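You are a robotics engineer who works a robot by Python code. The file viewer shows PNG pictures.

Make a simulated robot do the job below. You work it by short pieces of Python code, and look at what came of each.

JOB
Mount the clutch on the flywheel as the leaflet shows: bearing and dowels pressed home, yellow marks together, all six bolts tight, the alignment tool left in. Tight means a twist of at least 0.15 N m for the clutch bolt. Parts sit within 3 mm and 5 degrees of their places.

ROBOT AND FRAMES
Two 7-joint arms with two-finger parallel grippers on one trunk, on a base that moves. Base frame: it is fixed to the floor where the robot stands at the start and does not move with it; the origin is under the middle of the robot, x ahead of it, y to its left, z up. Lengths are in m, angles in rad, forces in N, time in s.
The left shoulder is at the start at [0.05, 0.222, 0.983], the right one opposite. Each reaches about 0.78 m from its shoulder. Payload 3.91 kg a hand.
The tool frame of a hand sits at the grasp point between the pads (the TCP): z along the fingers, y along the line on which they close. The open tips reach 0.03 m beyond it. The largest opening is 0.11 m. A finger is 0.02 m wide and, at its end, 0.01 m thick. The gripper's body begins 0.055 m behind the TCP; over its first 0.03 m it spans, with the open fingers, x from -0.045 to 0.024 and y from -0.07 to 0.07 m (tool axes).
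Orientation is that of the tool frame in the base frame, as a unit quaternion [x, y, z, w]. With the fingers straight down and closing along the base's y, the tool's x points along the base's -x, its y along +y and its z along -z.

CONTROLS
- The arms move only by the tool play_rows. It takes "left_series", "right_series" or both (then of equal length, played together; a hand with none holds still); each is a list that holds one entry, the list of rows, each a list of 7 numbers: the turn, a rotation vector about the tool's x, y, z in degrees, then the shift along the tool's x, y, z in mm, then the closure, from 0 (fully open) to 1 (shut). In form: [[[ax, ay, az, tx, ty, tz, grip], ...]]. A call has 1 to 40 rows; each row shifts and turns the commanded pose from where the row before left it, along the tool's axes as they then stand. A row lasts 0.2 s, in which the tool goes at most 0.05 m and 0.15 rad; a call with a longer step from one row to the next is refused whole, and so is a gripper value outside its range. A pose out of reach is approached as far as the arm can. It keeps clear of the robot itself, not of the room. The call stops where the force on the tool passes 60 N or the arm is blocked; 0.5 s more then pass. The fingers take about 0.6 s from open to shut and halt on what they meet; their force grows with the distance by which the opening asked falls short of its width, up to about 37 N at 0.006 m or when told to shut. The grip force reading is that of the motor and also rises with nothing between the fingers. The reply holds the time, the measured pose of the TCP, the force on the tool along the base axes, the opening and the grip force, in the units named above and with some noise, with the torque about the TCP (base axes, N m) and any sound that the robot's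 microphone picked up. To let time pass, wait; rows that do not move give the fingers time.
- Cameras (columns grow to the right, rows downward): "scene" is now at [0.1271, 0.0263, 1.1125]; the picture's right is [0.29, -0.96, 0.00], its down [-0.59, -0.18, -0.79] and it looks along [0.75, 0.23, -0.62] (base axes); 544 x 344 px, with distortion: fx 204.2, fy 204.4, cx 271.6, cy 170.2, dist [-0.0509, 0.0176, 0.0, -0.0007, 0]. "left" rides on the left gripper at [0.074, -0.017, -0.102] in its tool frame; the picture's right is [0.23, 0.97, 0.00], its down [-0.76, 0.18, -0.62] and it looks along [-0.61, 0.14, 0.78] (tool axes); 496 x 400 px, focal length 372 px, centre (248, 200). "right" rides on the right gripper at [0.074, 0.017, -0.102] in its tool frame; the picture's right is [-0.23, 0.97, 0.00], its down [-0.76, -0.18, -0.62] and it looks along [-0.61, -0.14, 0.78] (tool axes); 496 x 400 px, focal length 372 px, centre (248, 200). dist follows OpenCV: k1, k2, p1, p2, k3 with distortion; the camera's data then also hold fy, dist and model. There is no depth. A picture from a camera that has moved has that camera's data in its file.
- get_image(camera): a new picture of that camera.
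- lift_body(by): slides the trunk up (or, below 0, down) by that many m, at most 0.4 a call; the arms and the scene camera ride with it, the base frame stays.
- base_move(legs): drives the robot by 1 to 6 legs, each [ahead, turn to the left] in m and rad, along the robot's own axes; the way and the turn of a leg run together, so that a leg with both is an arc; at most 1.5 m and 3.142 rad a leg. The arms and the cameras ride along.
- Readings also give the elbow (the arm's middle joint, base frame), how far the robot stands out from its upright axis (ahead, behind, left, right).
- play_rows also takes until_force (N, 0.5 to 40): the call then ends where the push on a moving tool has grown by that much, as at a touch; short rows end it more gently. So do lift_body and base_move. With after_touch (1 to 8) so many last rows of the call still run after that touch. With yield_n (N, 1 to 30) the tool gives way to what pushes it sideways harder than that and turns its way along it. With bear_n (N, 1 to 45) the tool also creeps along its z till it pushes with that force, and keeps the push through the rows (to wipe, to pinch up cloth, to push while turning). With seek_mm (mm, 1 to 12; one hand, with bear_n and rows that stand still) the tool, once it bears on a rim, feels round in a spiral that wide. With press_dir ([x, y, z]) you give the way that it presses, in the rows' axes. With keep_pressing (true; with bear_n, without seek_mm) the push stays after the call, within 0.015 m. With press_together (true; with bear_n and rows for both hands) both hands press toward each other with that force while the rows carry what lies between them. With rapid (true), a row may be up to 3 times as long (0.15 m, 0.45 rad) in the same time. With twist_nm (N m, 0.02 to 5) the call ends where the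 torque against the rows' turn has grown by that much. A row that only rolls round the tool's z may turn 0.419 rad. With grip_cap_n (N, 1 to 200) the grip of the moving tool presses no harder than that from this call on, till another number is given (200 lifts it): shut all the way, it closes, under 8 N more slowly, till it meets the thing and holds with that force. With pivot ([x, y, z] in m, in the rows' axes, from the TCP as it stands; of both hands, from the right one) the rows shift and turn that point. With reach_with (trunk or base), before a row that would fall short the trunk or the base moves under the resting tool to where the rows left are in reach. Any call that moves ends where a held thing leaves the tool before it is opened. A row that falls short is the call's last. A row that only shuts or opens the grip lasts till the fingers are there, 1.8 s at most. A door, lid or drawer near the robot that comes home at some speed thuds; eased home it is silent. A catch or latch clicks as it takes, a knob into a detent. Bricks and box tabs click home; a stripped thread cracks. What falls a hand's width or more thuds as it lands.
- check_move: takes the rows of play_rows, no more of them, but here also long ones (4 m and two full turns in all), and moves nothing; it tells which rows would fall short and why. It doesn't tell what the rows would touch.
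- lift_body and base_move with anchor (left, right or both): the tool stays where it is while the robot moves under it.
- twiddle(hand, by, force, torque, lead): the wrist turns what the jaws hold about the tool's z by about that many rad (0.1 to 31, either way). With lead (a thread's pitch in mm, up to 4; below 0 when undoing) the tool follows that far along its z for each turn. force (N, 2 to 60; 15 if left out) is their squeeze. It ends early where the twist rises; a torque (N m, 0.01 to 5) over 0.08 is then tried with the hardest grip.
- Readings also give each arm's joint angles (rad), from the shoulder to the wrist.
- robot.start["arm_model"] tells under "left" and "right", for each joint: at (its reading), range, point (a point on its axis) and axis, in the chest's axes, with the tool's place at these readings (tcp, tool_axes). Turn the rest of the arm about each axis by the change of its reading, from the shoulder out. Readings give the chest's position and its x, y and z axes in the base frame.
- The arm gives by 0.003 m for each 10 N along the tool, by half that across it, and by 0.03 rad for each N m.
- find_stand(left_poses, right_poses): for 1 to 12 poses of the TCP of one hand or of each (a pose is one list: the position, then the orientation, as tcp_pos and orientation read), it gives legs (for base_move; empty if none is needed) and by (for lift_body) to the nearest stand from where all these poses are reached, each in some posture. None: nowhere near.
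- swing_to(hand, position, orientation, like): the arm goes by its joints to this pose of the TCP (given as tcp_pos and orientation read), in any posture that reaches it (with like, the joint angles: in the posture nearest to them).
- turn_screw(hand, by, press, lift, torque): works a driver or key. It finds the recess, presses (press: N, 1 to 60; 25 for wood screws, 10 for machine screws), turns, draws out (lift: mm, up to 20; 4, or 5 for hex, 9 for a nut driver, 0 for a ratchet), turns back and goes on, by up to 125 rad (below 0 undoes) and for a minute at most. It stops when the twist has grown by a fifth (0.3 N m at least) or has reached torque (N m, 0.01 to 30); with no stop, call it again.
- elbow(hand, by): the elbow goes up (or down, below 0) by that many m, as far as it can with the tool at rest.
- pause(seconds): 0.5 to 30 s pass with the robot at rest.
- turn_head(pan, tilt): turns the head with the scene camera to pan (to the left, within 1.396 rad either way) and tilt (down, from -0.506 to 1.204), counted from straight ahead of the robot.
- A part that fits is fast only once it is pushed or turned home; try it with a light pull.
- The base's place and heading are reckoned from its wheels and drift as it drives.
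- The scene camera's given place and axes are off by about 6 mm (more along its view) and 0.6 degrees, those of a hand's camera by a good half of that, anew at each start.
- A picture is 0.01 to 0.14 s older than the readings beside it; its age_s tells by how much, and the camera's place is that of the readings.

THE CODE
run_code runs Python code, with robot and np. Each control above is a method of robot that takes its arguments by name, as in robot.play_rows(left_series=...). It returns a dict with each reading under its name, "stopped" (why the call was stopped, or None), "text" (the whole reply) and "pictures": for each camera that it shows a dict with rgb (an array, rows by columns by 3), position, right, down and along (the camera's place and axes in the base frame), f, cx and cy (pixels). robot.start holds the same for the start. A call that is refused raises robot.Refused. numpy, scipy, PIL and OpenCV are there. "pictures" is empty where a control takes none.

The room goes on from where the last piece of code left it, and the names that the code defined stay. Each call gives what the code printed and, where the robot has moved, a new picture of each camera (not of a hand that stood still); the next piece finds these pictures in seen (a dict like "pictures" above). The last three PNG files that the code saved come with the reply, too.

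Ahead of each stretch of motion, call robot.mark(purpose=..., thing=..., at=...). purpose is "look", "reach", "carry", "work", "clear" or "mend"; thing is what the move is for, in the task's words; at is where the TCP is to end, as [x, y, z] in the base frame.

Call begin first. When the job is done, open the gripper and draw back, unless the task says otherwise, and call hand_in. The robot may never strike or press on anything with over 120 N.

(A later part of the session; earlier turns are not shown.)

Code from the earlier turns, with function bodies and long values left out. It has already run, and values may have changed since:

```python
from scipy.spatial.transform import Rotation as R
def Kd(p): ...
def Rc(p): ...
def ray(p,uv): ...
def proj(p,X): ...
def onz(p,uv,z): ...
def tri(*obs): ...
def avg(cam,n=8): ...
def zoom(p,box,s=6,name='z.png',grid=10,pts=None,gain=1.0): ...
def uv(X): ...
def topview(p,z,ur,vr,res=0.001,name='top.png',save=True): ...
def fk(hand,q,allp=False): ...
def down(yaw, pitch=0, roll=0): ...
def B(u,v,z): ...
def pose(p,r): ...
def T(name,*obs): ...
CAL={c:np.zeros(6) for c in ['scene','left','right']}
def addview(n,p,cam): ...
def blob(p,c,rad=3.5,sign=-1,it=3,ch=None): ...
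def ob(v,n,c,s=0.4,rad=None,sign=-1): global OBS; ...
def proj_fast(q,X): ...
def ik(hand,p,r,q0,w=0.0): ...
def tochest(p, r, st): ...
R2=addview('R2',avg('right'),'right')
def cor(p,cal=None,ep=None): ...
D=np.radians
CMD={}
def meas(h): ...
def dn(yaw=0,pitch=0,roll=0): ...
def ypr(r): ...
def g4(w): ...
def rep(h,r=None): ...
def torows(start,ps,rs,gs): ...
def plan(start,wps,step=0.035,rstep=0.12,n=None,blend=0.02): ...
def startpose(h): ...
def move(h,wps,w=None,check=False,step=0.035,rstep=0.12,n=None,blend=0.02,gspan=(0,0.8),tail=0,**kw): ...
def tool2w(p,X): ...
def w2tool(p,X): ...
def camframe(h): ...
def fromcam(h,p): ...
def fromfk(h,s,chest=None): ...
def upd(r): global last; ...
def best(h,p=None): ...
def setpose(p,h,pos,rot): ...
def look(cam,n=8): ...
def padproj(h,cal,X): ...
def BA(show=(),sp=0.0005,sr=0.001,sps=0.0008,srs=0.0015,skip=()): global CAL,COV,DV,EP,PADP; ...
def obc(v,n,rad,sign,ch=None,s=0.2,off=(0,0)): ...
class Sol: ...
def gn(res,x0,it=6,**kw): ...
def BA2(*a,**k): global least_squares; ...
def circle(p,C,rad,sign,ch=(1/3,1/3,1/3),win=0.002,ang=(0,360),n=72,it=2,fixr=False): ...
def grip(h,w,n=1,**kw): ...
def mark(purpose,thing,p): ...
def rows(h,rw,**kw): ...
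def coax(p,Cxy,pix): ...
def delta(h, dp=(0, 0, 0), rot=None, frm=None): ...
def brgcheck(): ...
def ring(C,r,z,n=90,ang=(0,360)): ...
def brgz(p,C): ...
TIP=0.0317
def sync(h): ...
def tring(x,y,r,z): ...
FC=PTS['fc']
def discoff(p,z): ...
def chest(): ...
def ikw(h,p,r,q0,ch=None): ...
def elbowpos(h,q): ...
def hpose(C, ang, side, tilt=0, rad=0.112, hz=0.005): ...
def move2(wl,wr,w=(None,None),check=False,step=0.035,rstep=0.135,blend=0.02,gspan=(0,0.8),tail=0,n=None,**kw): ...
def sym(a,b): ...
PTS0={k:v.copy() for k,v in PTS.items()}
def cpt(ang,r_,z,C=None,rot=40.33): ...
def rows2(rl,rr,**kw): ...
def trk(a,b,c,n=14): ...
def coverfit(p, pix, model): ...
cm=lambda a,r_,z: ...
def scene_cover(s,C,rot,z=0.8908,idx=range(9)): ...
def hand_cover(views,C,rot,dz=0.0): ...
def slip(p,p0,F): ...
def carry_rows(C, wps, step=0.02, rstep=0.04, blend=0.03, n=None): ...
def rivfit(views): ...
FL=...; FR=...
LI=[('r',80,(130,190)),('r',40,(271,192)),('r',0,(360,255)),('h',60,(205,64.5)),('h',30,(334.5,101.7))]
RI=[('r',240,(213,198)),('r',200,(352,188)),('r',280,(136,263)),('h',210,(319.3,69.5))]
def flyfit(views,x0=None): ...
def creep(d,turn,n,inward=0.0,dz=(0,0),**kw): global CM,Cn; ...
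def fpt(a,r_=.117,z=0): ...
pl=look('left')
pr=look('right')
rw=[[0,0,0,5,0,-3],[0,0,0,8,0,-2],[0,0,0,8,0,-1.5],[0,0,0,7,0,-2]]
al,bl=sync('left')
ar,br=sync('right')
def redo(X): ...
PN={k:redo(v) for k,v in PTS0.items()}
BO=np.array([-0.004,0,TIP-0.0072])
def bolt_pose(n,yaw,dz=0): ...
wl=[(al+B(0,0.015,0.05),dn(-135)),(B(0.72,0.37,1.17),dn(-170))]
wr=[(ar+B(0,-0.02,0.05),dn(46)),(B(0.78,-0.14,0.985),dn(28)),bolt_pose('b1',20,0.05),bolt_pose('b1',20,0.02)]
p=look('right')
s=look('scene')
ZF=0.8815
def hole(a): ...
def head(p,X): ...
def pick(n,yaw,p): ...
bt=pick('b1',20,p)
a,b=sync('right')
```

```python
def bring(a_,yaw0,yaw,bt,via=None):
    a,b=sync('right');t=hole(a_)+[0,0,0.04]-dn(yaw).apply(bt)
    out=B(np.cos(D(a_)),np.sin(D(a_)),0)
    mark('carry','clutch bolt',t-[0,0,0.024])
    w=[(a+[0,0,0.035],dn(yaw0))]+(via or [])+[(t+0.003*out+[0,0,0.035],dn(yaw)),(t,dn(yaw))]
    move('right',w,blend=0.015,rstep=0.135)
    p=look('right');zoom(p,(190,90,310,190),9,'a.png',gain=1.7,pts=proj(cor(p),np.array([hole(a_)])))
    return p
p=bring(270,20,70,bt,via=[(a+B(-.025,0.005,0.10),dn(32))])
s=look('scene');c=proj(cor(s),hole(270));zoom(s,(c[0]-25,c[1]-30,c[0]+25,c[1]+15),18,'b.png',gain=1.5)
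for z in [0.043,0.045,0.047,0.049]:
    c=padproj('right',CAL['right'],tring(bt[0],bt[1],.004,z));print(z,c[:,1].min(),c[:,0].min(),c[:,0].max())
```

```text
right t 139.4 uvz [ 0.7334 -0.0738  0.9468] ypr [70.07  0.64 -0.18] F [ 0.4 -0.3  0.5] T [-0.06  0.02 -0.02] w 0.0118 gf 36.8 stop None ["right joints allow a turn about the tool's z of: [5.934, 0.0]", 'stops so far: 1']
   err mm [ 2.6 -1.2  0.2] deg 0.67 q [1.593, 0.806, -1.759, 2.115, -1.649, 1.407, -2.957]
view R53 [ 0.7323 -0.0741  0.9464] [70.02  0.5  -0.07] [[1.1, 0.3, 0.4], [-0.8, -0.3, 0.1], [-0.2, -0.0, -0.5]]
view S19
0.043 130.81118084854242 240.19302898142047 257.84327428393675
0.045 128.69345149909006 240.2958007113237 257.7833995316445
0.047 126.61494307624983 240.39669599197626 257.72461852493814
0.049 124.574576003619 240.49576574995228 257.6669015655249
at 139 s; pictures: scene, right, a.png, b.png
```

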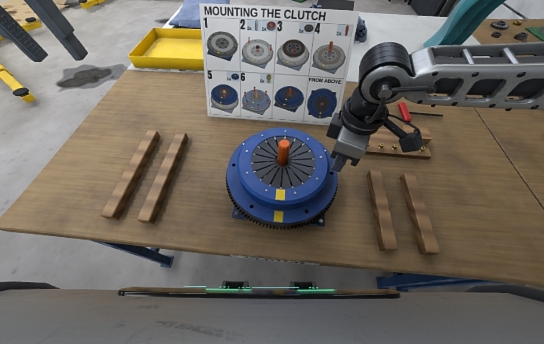

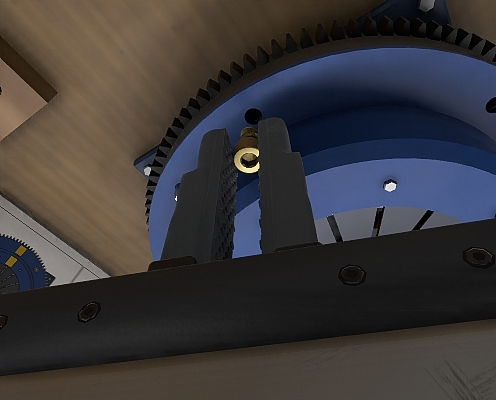

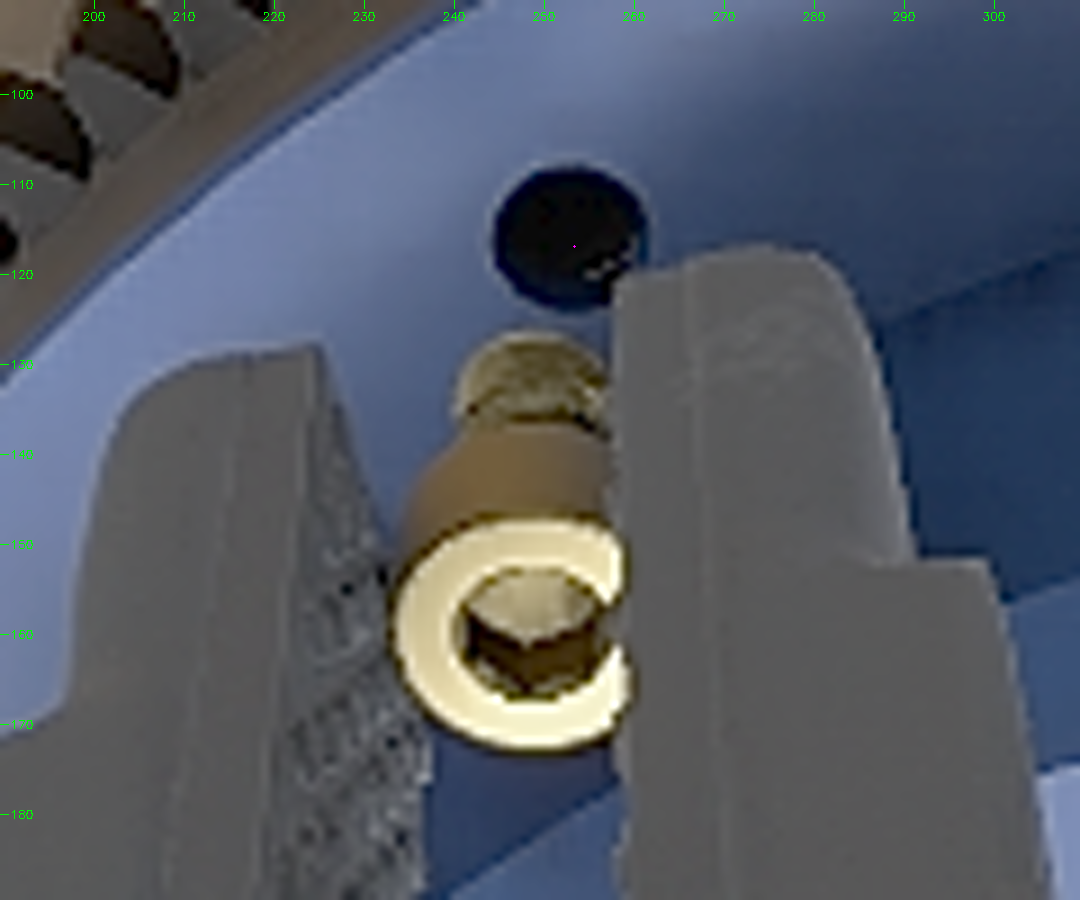

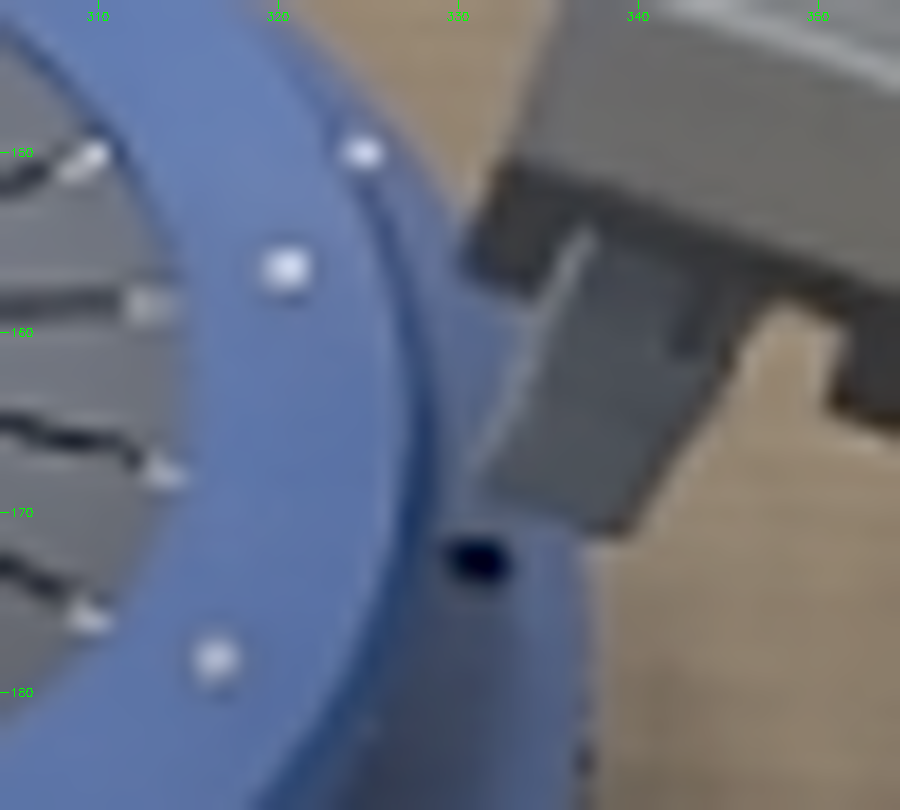

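```python
BL=0.0235
def insert(p,a_,yaw,bt,F=6):
    o=circle(p,hole(a_),0.0045,1,(0,0,1),win=.003,it=3);print('hole',uv(o[0]-hole(a_)),o[1:])
    assert abs(o[1]-0.0045)<0.0006 and np.linalg.norm(o[0]-hole(a_))<0.003
    rr=dn(yaw);tipo=bt+[0,0,BL]
    ps=[o[0]+[0,0,z]-rr.apply(tipo) for z in [0.011,0.006,0.002,-0.001,-0.004,-0.007,-0.010,-0.013,-0.016]]
    r=rows('right',torows(p['tcp'],ps,[rr]*len(ps),[1]*len(ps)),until_force=F)
    q=look('right');zoom(q,(190,100,310,200),9,'a.png',gain=1.7)
    t=tool2w(q,tipo);print('tip against hole',uv(t-o[0]));return q,t[2]-ZF,o[0]
q,dep,hh=insert(p,270,69.5,bt)
```

```text
hole [-0.     -0.0004  0.    ] (np.float64(0.004359865482324466), array([252.9528, 116.1641]), 0.052, 72)
right t 141.9 uvz [ 0.7312 -0.0742  0.9202] ypr [69.58  0.    0.16] F [ 0.8 -0.5 -0.2] T [-0.01 -0.02 -0.01] w 0.0118 gf 37.5 stop stopped in row 9 (right hand): the force on the tool changed by as much as was asked; the commanded pose now lies on the row's line, as far along as the tool got ["right joints allow a turn about the tool's z of: [5.934, 0.0]", 'stops so far: 1', "stopped in row 9 (right hand): the force on the tool changed by as much as was asked; the commanded pose now lies on the row's line, as far along as the tool got"]
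view R54 [ 0.7313 -0.074   0.9202] [69.56 -0.05  0.14] [[-0.1, -0.1, -0.0], [-0.3, -0.2, -0.2], [0.4, 0.4, 0.2]]
tip against hole [ 0.0004 -0.001  -0.0099]
at 142 s; pictures: scene, right, a.png
```

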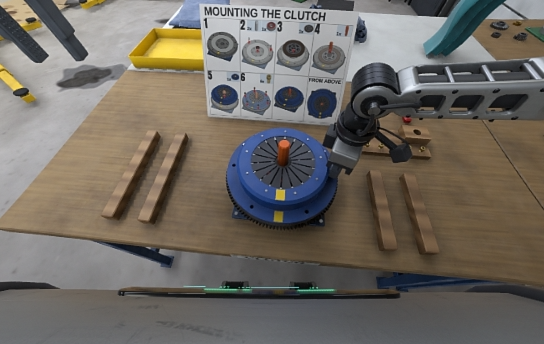

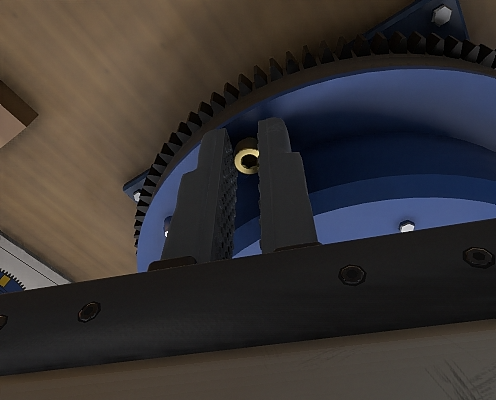

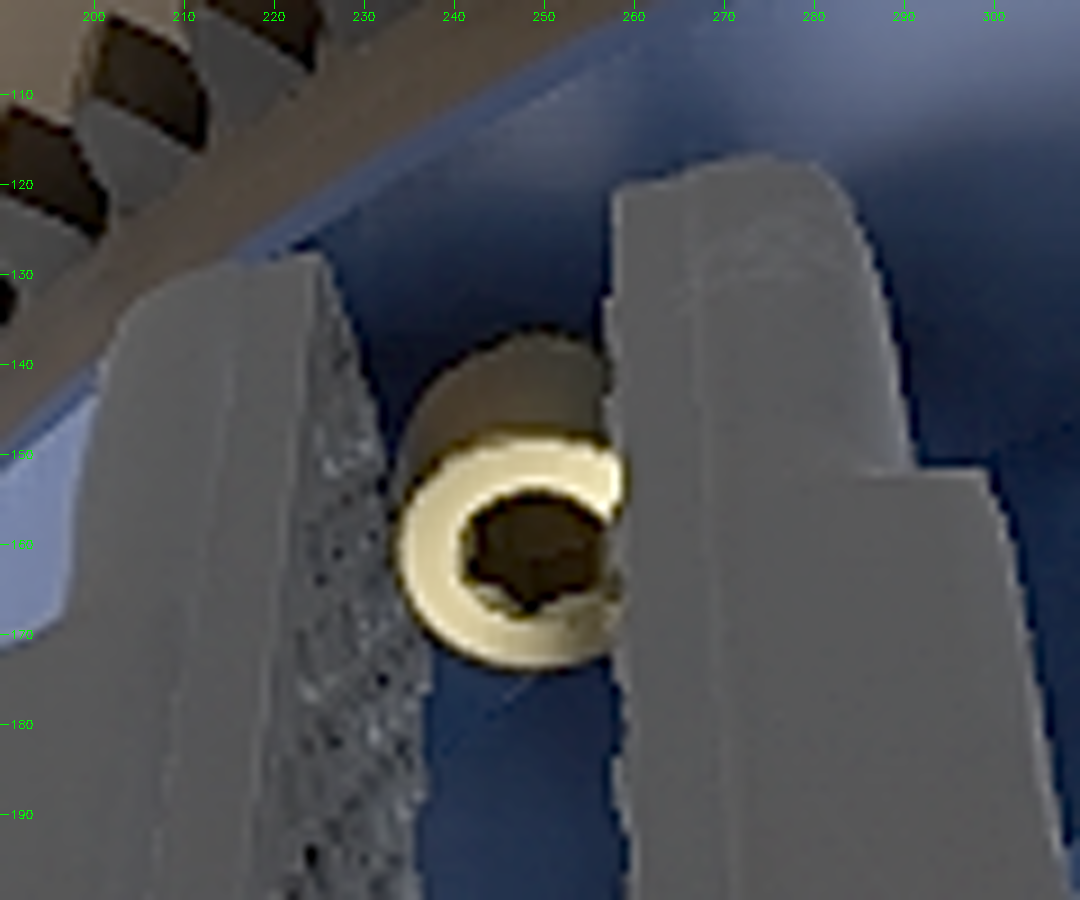

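```python
HH={270:hh}
def leave(a_,yaw,nxt,yawn,via=None):
    a,b=sync('right');out=B(np.cos(D(a_)),np.sin(D(a_)),0)
    mark('clear','clutch bolt',a+[0,0,0.05])
    grip('right',0.020)
    mark('reach','clutch bolt',bolt_pose(nxt,yawn)[0])
    a,b=sync('right')
    move('right',[(a+0.003*out+[0,0,0.055],dn(yaw))]+(via or [])+[bolt_pose(nxt,yawn,0.055),bolt_pose(nxt,yawn,0.022)],w=0.026,gspan=(0.4,0.9),blend=0.015,rstep=0.135)
    p=look('right');zoom(p,(150,70,330,190),5,'c.png',gain=1.3,pts=proj(cor(p),np.array([PN[nxt]])))
    s=look('scene');zoom(s,(215,105,355,235),8,'b.png',gain=1.5)
    return p
p=leave(270,69.5,'b2',10,via=[(B(0.82,-0.16,0.97),dn(22))])
```

```text
right t 142.4 uvz [ 0.7314 -0.0721  0.9207] ypr [69.58  0.    0.16] F [-0.5 -0.3 -0.3] T [ 0.02 -0.01 -0.02] w 0.0199 gf 0.2 stop None ["right joints allow a turn about the tool's z of: [5.934, 0.0]", 'stops so far: 1']
right t 145.4 uvz [ 0.8649 -0.191   0.8929] ypr [10.08 -0.11  0.03] F [ 0.  -0.7 -1. ] T [-0.06  0.05 -0.01] w 0.0248 gf 0.2 stop None ["right joints allow a turn about the tool's z of: [5.411, -0.349]", 'stops so far: 1']
   err mm [0.3 0.3 0.4] deg 0.14 q [1.496, 0.874, -1.789, 1.538, -1.613, 1.293, -2.55]
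view R55 [ 0.8651 -0.1905  0.8929] [10.11 -0.06 -0.01] [[-0.2, -0.5, -0.0], [0.3, -0.5, 0.2], [-0.1, 1.0, -0.2]]
view S20
at 145 s; pictures: scene, right, c.png, b.png
```

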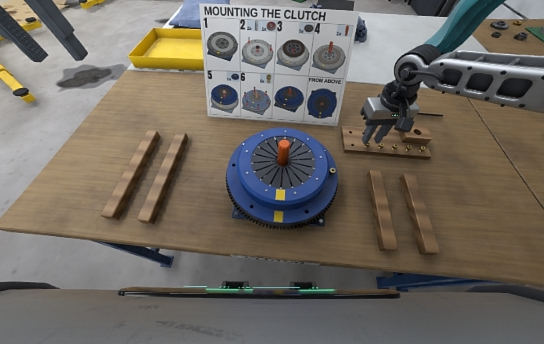

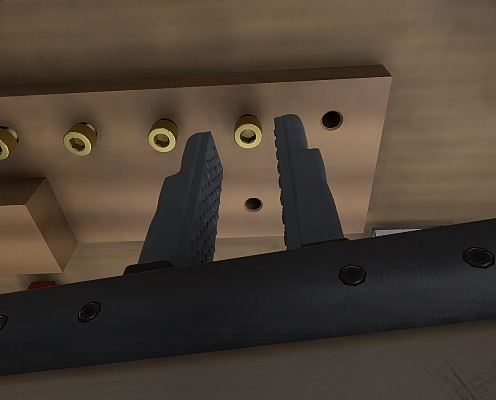

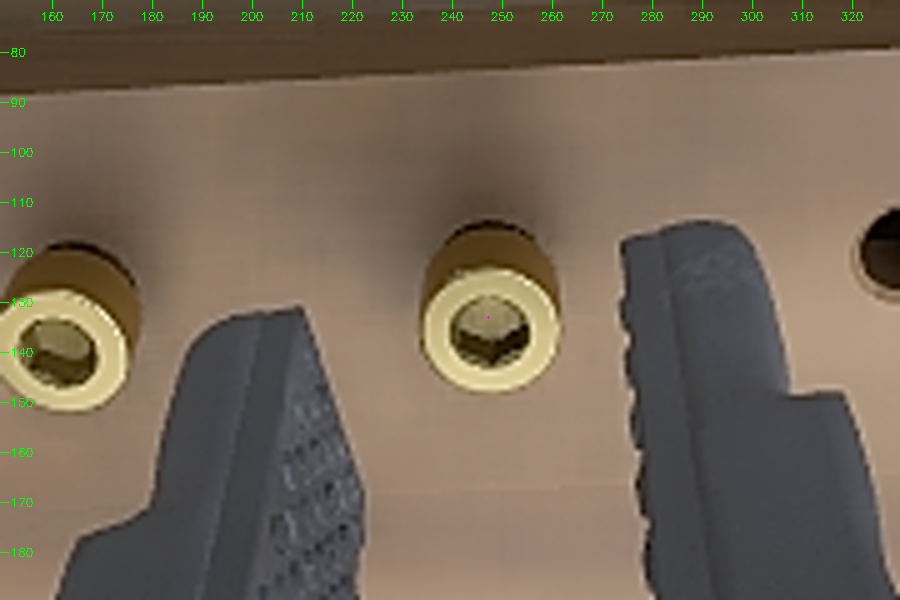

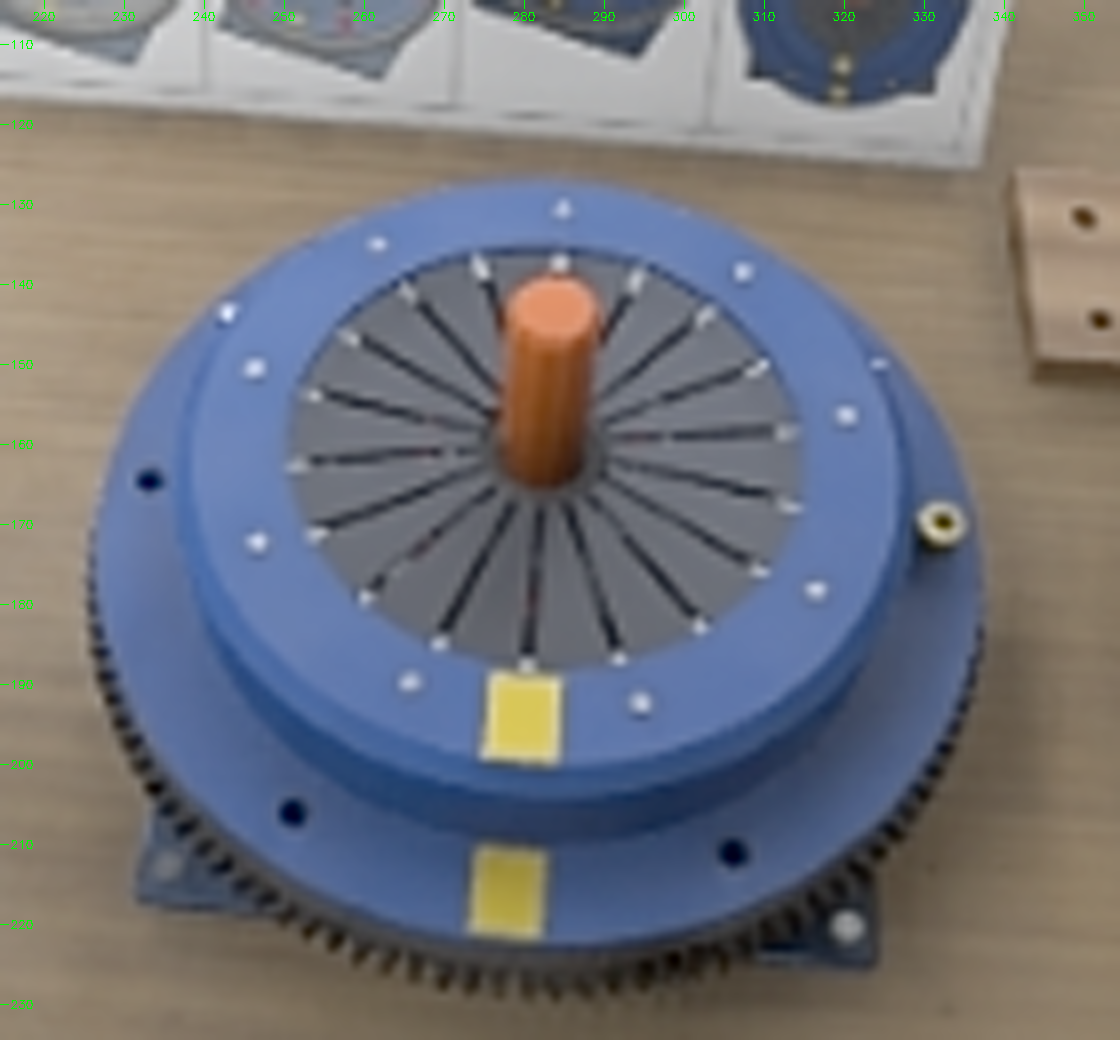

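```python
bt=pick('b2',10,p)
p=bring(210,10,30,bt,via=[(B(0.82,-0.17,0.98),dn(13))])
q,dep,HH[210]=insert(p,210,30,bt)
if dep<-0.008: p=leave(210,30,'b3',-10,via=[(B(0.82,-0.21,0.97),dn(-5))])
```

```text
b2 [0.0015 0.0002 0.    ] (np.float64(0.006286884144933189), array([247.8053, 135.8833]), 0.047, 72)
right t 146.5 uvz [ 0.8648 -0.1918  0.8696] ypr [10.08 -0.    0.  ] F [0.6 0.8 0.4] T [-0.02 -0.01  0.03] w 0.0221 gf 0.0 stop None ["right joints allow a turn about the tool's z of: [5.585, -0.349]", 'stops so far: 1']
   err mm [-1.2 -0.7 -0.9] deg 0.08 q [1.452, 0.857, -1.799, 1.504, -1.632, 1.25, -2.559]
right t 147.3 uvz [ 0.8649 -0.1917  0.8697] ypr [9.83 0.14 0.08] F [-0.8  0.2 -0.2] T [-0.02  0.03  0.  ] w 0.0116 gf 36.3 stop None ["right joints allow a turn about the tool's z of: [5.585, -0.349]", 'stops so far: 1']
view R56 [ 0.8659 -0.1915  0.87  ] [9.8  0.08 0.04] [[-1.1, -0.2, -0.3], [1.0, -1.0, -0.4], [0.0, 1.2, 0.7]]
in hand [-0.0032  0.0001  0.024 ] (np.float64(0.006241485243193635), array([248.7341, 159.0591]), 0.09, 60)
right t 150.5 uvz [ 0.6269 -0.014   0.9457] ypr [30.18 -0.15 -0.31] F [-0.1 -0.7 -1.3] T [-0.03 -0.01  0.01] w 0.0116 gf 37.5 stop None ["right joints allow a turn about the tool's z of: [4.887, -1.222]", 'stops so far: 1']
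   err mm [-1.1 -1.1  0.2] deg 0.39 q [1.583, 0.55, -1.778, 2.358, -1.705, 1.428, -1.758]
view R57 [ 0.627  -0.013   0.9462] [30.13 -0.21 -0.29] [[-0.0, -1.0, -0.5], [-0.4, -0.2, 0.7], [0.4, 1.2, -0.2]]
hole [0.0005 0.0003 0.    ] (np.float64(0.004374289978619143), array([249.7829, 118.3595]), 0.047, 72)
right t 152.9 uvz [ 0.6303 -0.0125  0.9195] ypr [30.18  0.1   0.21] F [ 0.1  0.1 -0.1] T [-0.03 -0.03 -0.02] w 0.0116 gf 37.0 stop stopped in row 9 (right hand): the force on the tool changed by as much as was asked; the commanded pose now lies on the row's line, as far along as the tool got ["right joints allow a turn about the tool's z of: [4.887, -1.222]", 'stops so far: 1', "stopped in row 9 (right hand): the force on the tool changed by as much as was asked; the commanded pose now lies on the row's line, as far along as the tool got"]
view R58 [ 0.6288 -0.0122  0.9193] [30.09  0.02  0.18] [[1.5, -0.3, 0.2], [-0.6, 0.6, 0.5], [-0.9, -0.3, -0.8]]
tip against hole [ 0.0002  0.0005 -0.0097]
right t 153.5 uvz [ 0.6302 -0.0124  0.9195] ypr [30.03  0.1   0.21] F [ 0.1 -0.2  0.3] T [ 0.   -0.04  0.02] w 0.0204 gf 0.1 stop None ["right joints allow a turn about the tool's z of: [4.887, -1.222]", 'stops so far: 1']
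right t 156.8 uvz [ 0.8649 -0.2307  0.8927] ypr [-10.06   0.24   0.09] F [ 0.2  0.1 -0.8] T [ 0.04  0.02 -0.01] w 0.0266 gf 0.1 stop None ["right joints allow a turn about the tool's z of: [5.236, -0.698]", 'stops so far: 1']
   err mm [-0.  -0.8  0.1] deg 0.26 q [1.482, 0.955, -1.784, 1.522, -1.611, 1.281, -2.295]
view R59 [ 0.8645 -0.2307  0.8912] [-10.11   0.13   0.07] [[0.4, 0.1, 1.5], [-0.0, -0.3, -0.5], [-0.4, 0.2, -0.9]]
view S21
at 157 s; pictures: scene, right, a.png, c.png, b.png
```

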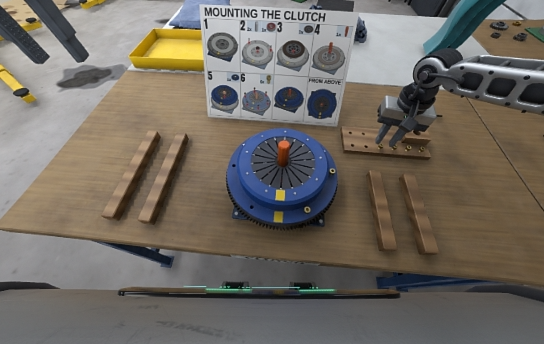

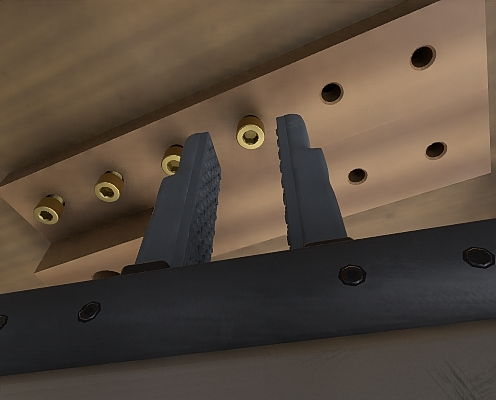

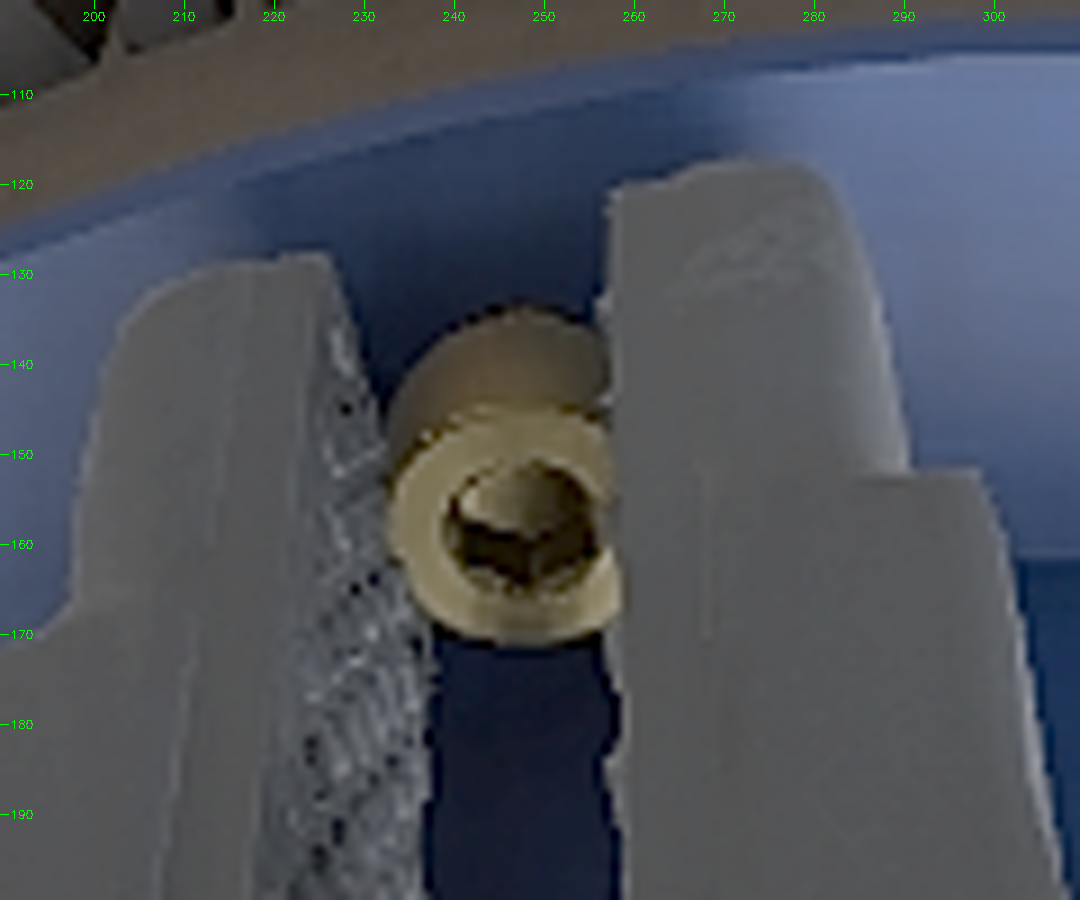

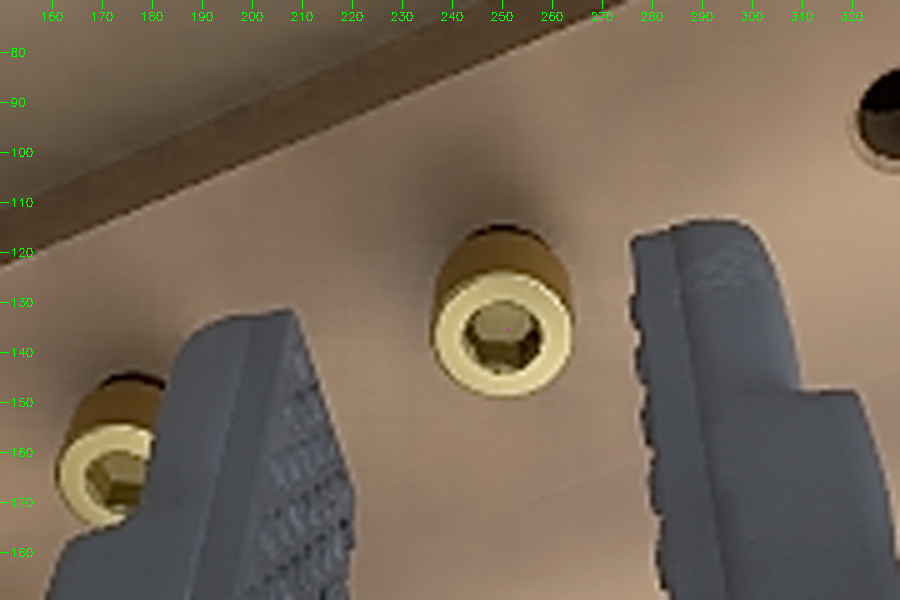

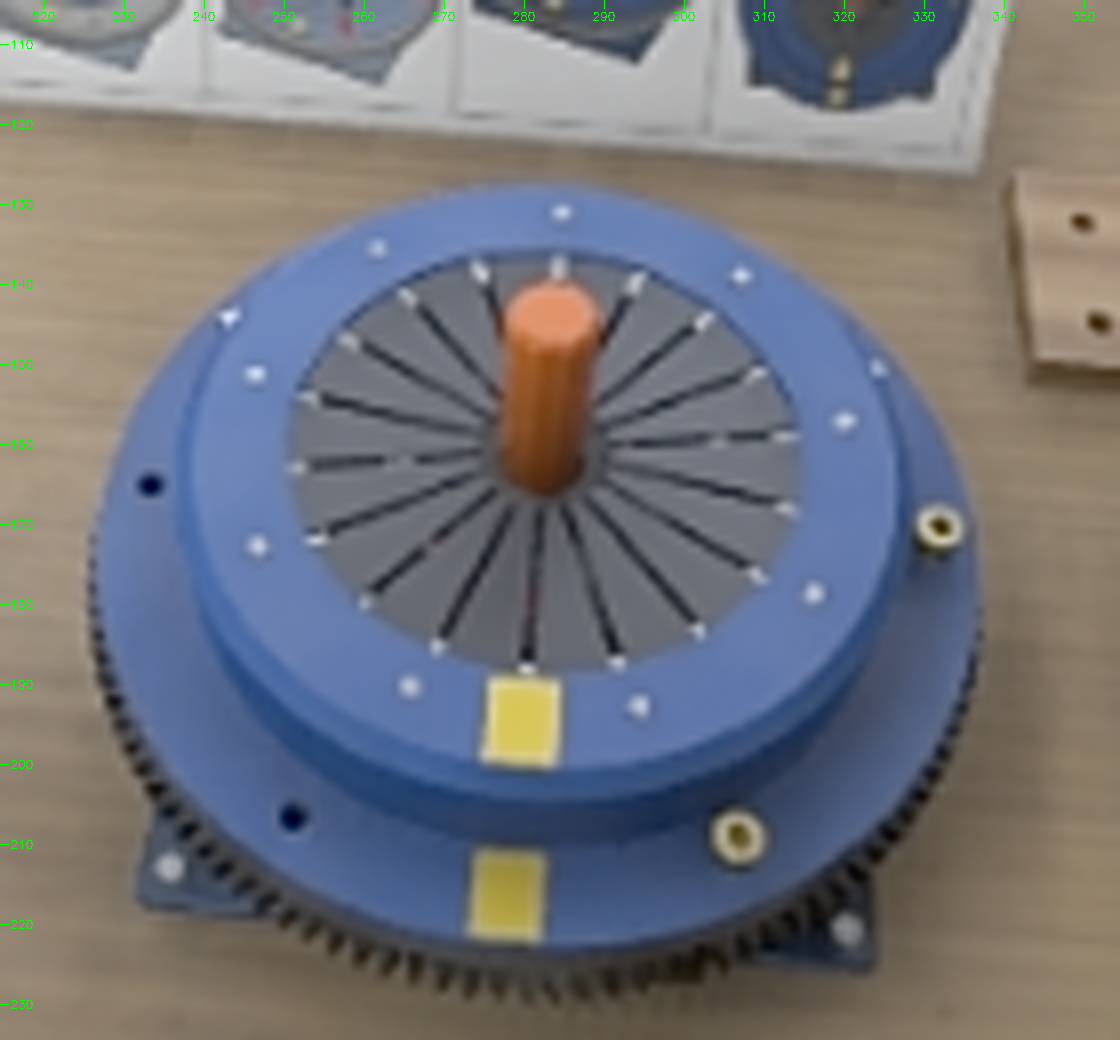

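```python
bt=pick('b3',-10,p)
p=bring(150,-10,-30,bt,via=[(B(0.82,-0.2,0.985),dn(-13)),(B(0.655,0.0,1.0),dn(-25))])
q,dep,HH[150]=insert(p,150,-30,bt)
if dep<-0.008: p=leave(150,-30,'b4',-40,via=[(B(0.655,0.0,0.99),dn(-33)),(B(0.82,-0.24,0.97),dn(-38))])
print('block',uv(onz(cor(R3),[(228,208.5),(271,176)],0.835)),uv(tri((cor(R3),(227.5,220.3)),(cor(R2),(73.3,95)),(cor(R31),(179.5,89.5)))[0]),uv(tri((cor(R3),(272,187.3)),(cor(R2),(115.6,90.2)))[0]),uv(tri((cor(R3),(298.6,211.2)),(cor(R2),(124,116.8)),(cor(R31),(324,51)))[0]))
```

```text
b3 [ 0.0005 -0.0005  0.    ] (np.float64(0.006235674627997595), array([250.3664, 136.7411]), 0.054, 72)
right t 158.0 uvz [ 0.8666 -0.2315  0.872 ] ypr [-10.06   0.24   0.09] F [-0.5 -0.3 -0.3] T [0.02 0.03 0.01] w 0.0235 gf 0.1 stop None ["right joints allow a turn about the tool's z of: [5.236, -0.698]", 'stops so far: 1']
   err mm [ 1.2 -1.1  1.4] deg 0.26 q [1.443, 0.935, -1.789, 1.485, -1.625, 1.243, -2.306]
right t 158.9 uvz [ 0.8666 -0.2309  0.8718] ypr [-10.06   0.24   0.09] F [ 0.5 -1.   0. ] T [-0.01  0.04 -0.01] w 0.0119 gf 36.8 stop None ["right joints allow a turn about the tool's z of: [5.236, -0.698]", 'stops so far: 1']
view R60 [ 0.8664 -0.2309  0.872 ] [-10.09   0.14   0.03] [[0.2, -0.1, -0.2], [0.2, -0.0, 0.5], [-0.3, 0.1, -0.3]]
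in hand [-0.0032 -0.0001  0.0259] (np.float64(0.006206081998122593), array([248.3658, 156.4707]), 0.083, 62)
right t 163.0 uvz [0.6264 0.1077 0.9464] ypr [-29.68  -0.21  -0.24] F [-0.4  0.5  0.4] T [ 0.03  0.01 -0.01] w 0.0119 gf 37.0 stop None ["right joints allow a turn about the tool's z of: [3.665, -2.269]", 'stops so far: 1']
   err mm [-0.5  0.  -1. ] deg 0.45 q [1.599, 0.108, -1.752, 2.007, -1.614, 1.396, -0.634]
view R61 [0.6265 0.1079 0.9462] [-29.6   -0.27  -0.29] [[-0.1, -0.2, 0.2], [0.8, 0.7, 1.0], [-0.7, -0.5, -1.2]]
hole [ 0.0005 -0.0004  0.    ] (np.float64(0.003312665983945614), array([249.8914, 117.5393]), 0.165, 72)
Traceback (most recent call last):
  File "code85", line 4, in <module>
    q,dep,HH[150]=insert(p,150,-30,bt)
                  ~~~~~~^^^^^^^^^^^^^^
  File "code82", line 5, in insert
    assert abs(o[1]-0.0045)<0.0006 and np.linalg.norm(o[0]-hole(a_))<0.003
           ^^^^^^^^^^^^^^^^^^^^^^^^^^^^^^^^^^^^^^^^^^^^^^^^^^^^^^^^^^^^^^^
AssertionError
at 163 s; pictures: scene, right, a.png
```

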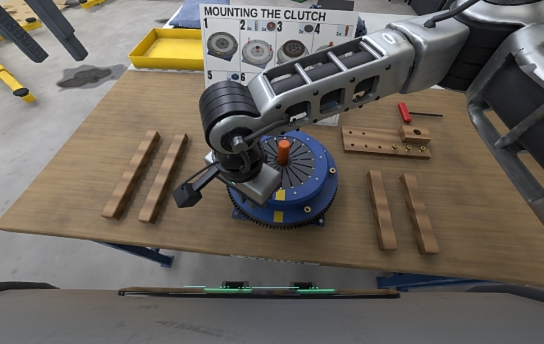

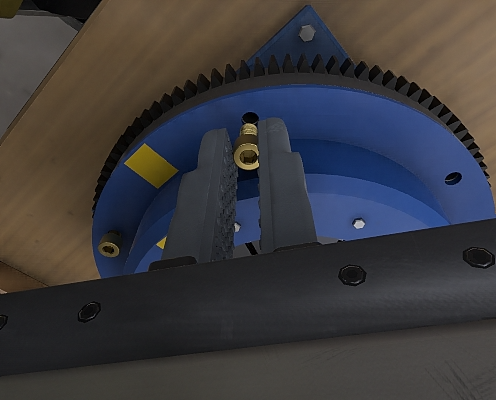

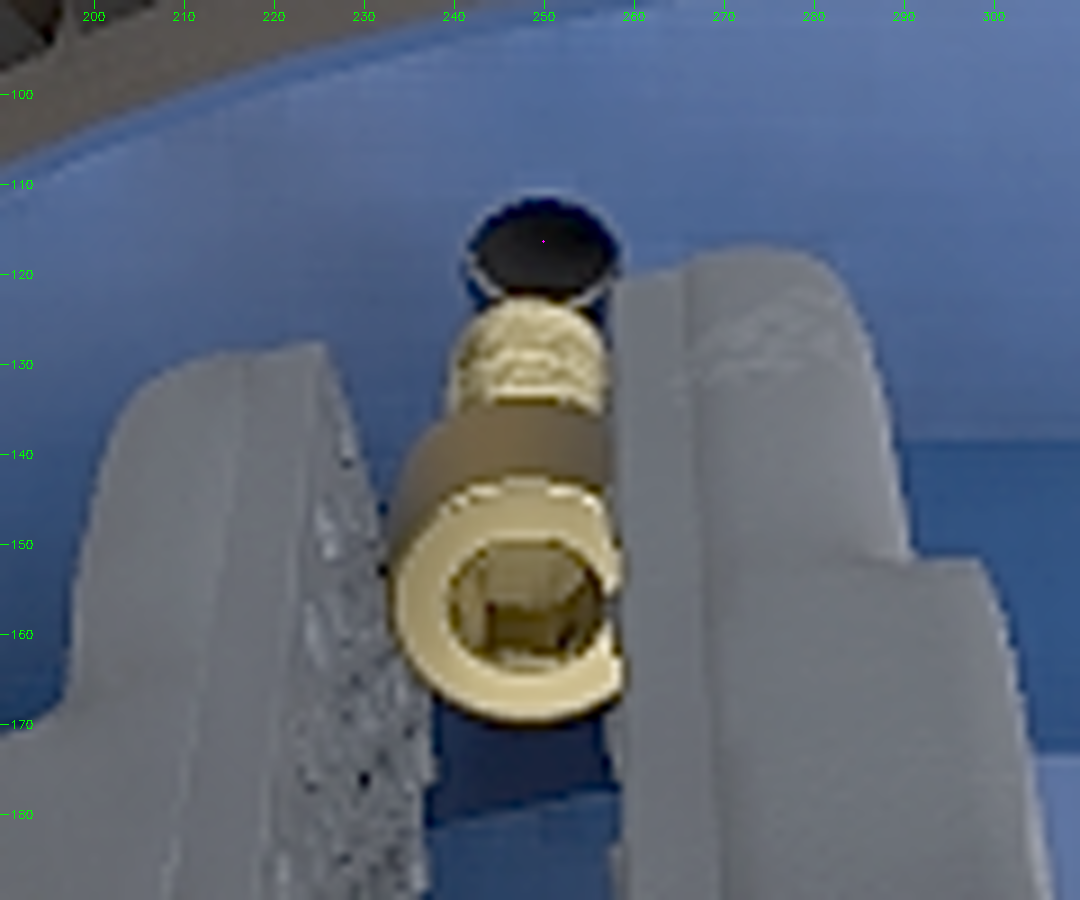

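```python
def insert(p,a_,yaw,bt,F=6):
    o=circle(p,hole(a_),0.00437,1,(-.5,0,1),win=.003,it=3,ang=(yaw+192-110,yaw+192+110),fixr=True);print('hole',uv(o[0]-hole(a_)),o[1:])
    assert o[3]<0.12 and np.linalg.norm(o[0]-hole(a_))<0.003
    rr=dn(yaw);tipo=bt+[0,0,BL]
    ps=[o[0]+[0,0,z]-rr.apply(tipo) for z in [0.011,0.006,0.002,-0.002,-0.006,-0.010,-0.013,-0.016,-0.018]]
    r=rows('right',torows(p['tcp'],ps,[rr]*len(ps),[1]*len(ps)),until_force=F)
    q=look('right');zoom(q,(190,100,310,200),9,'a.png',gain=1.7)
    t=tool2w(q,tipo);print('tip against hole',uv(t-o[0]));return q,t[2]-ZF,o[0]
q,dep,HH[150]=insert(p,150,-30,bt)
if dep<-0.008: p=leave(150,-30,'b4',-40,via=[(B(0.655,0.0,0.99),dn(-33)),(B(0.82,-0.24,0.97),dn(-38))])
print('block',uv(onz(cor(R3),[(228,208.5),(271,176)],0.835)),uv(tri((cor(R3),(227.5,220.3)),(cor(R2),(73.3,95)),(cor(R31),(179.5,89.5)))[0]),uv(tri((cor(R3),(272,187.3)),(cor(R2),(115.6,90.2)))[0]),uv(tri((cor(R3),(298.6,211.2)),(cor(R2),(124,116.8)),(cor(R31),(324,51)))[0]))
```

```text
hole [ 0.0014 -0.0013  0.    ] (0.00437, array([249.8408, 119.7529]), 0.045, 72)
right t 165.2 uvz [0.6284 0.1063 0.9207] ypr [-30.14   0.22   0.13] F [-0.6  0.4  0.1] T [ 0.01 -0.01  0.03] w 0.0119 gf 36.5 stop stopped in row 9 (right hand): the force on the tool changed by as much as was asked; the commanded pose now lies on the row's line, as far along as the tool got ["right joints allow a turn about the tool's z of: [3.665, -2.269]", 'stops so far: 1', "stopped in row 9 (right hand): the force on the tool changed by as much as was asked; the commanded pose now lies on the row's line, as far along as the tool got"]
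view R62 [0.6278 0.1064 0.9205] [-30.11   0.15   0.03] [[0.6, -0.1, 0.2], [-0.1, 0.6, 1.4], [-0.5, -0.5, -1.6]]
tip against hole [-0.0003 -0.0001 -0.0105]
right t 165.8 uvz [0.6284 0.1063 0.9206] ypr [-30.14   0.22   0.13] F [-0.4  0.3 -0.3] T [-0.01 -0.04  0.  ] w 0.0197 gf 0.0 stop None ["right joints allow a turn about the tool's z of: [3.665, -2.269]", 'stops so far: 1']
right t 169.8 uvz [ 0.8631 -0.2687  0.8932] ypr [-40.07  -0.15   0.21] F [-0.4  0.5  1.1] T [ 0.03  0.02 -0.02] w 0.0256 gf 0.1 stop None ["right joints allow a turn about the tool's z of: [4.887, -1.047]", 'stops so far: 1']
   err mm [-3.  -0.8  0.7] deg 0.27 q [1.489, 1.023, -1.789, 1.489, -1.588, 1.278, -1.874]
view R63 [ 0.8636 -0.2684  0.8924] [-40.18  -0.16   0.21] [[-0.5, -0.4, 0.8], [0.4, -0.3, -0.7], [0.1, 0.7, -0.1]]
view S22
block [[ 0.8951 -0.3771  0.835 ]
 [ 0.8943 -0.3023  0.835 ]] [ 0.8951 -0.3774  0.8576] [ 0.8906 -0.2991  0.8644] [ 0.9428 -0.3013  0.86  ]
at 170 s; pictures: scene, right, a.png, c.png, b.png
```

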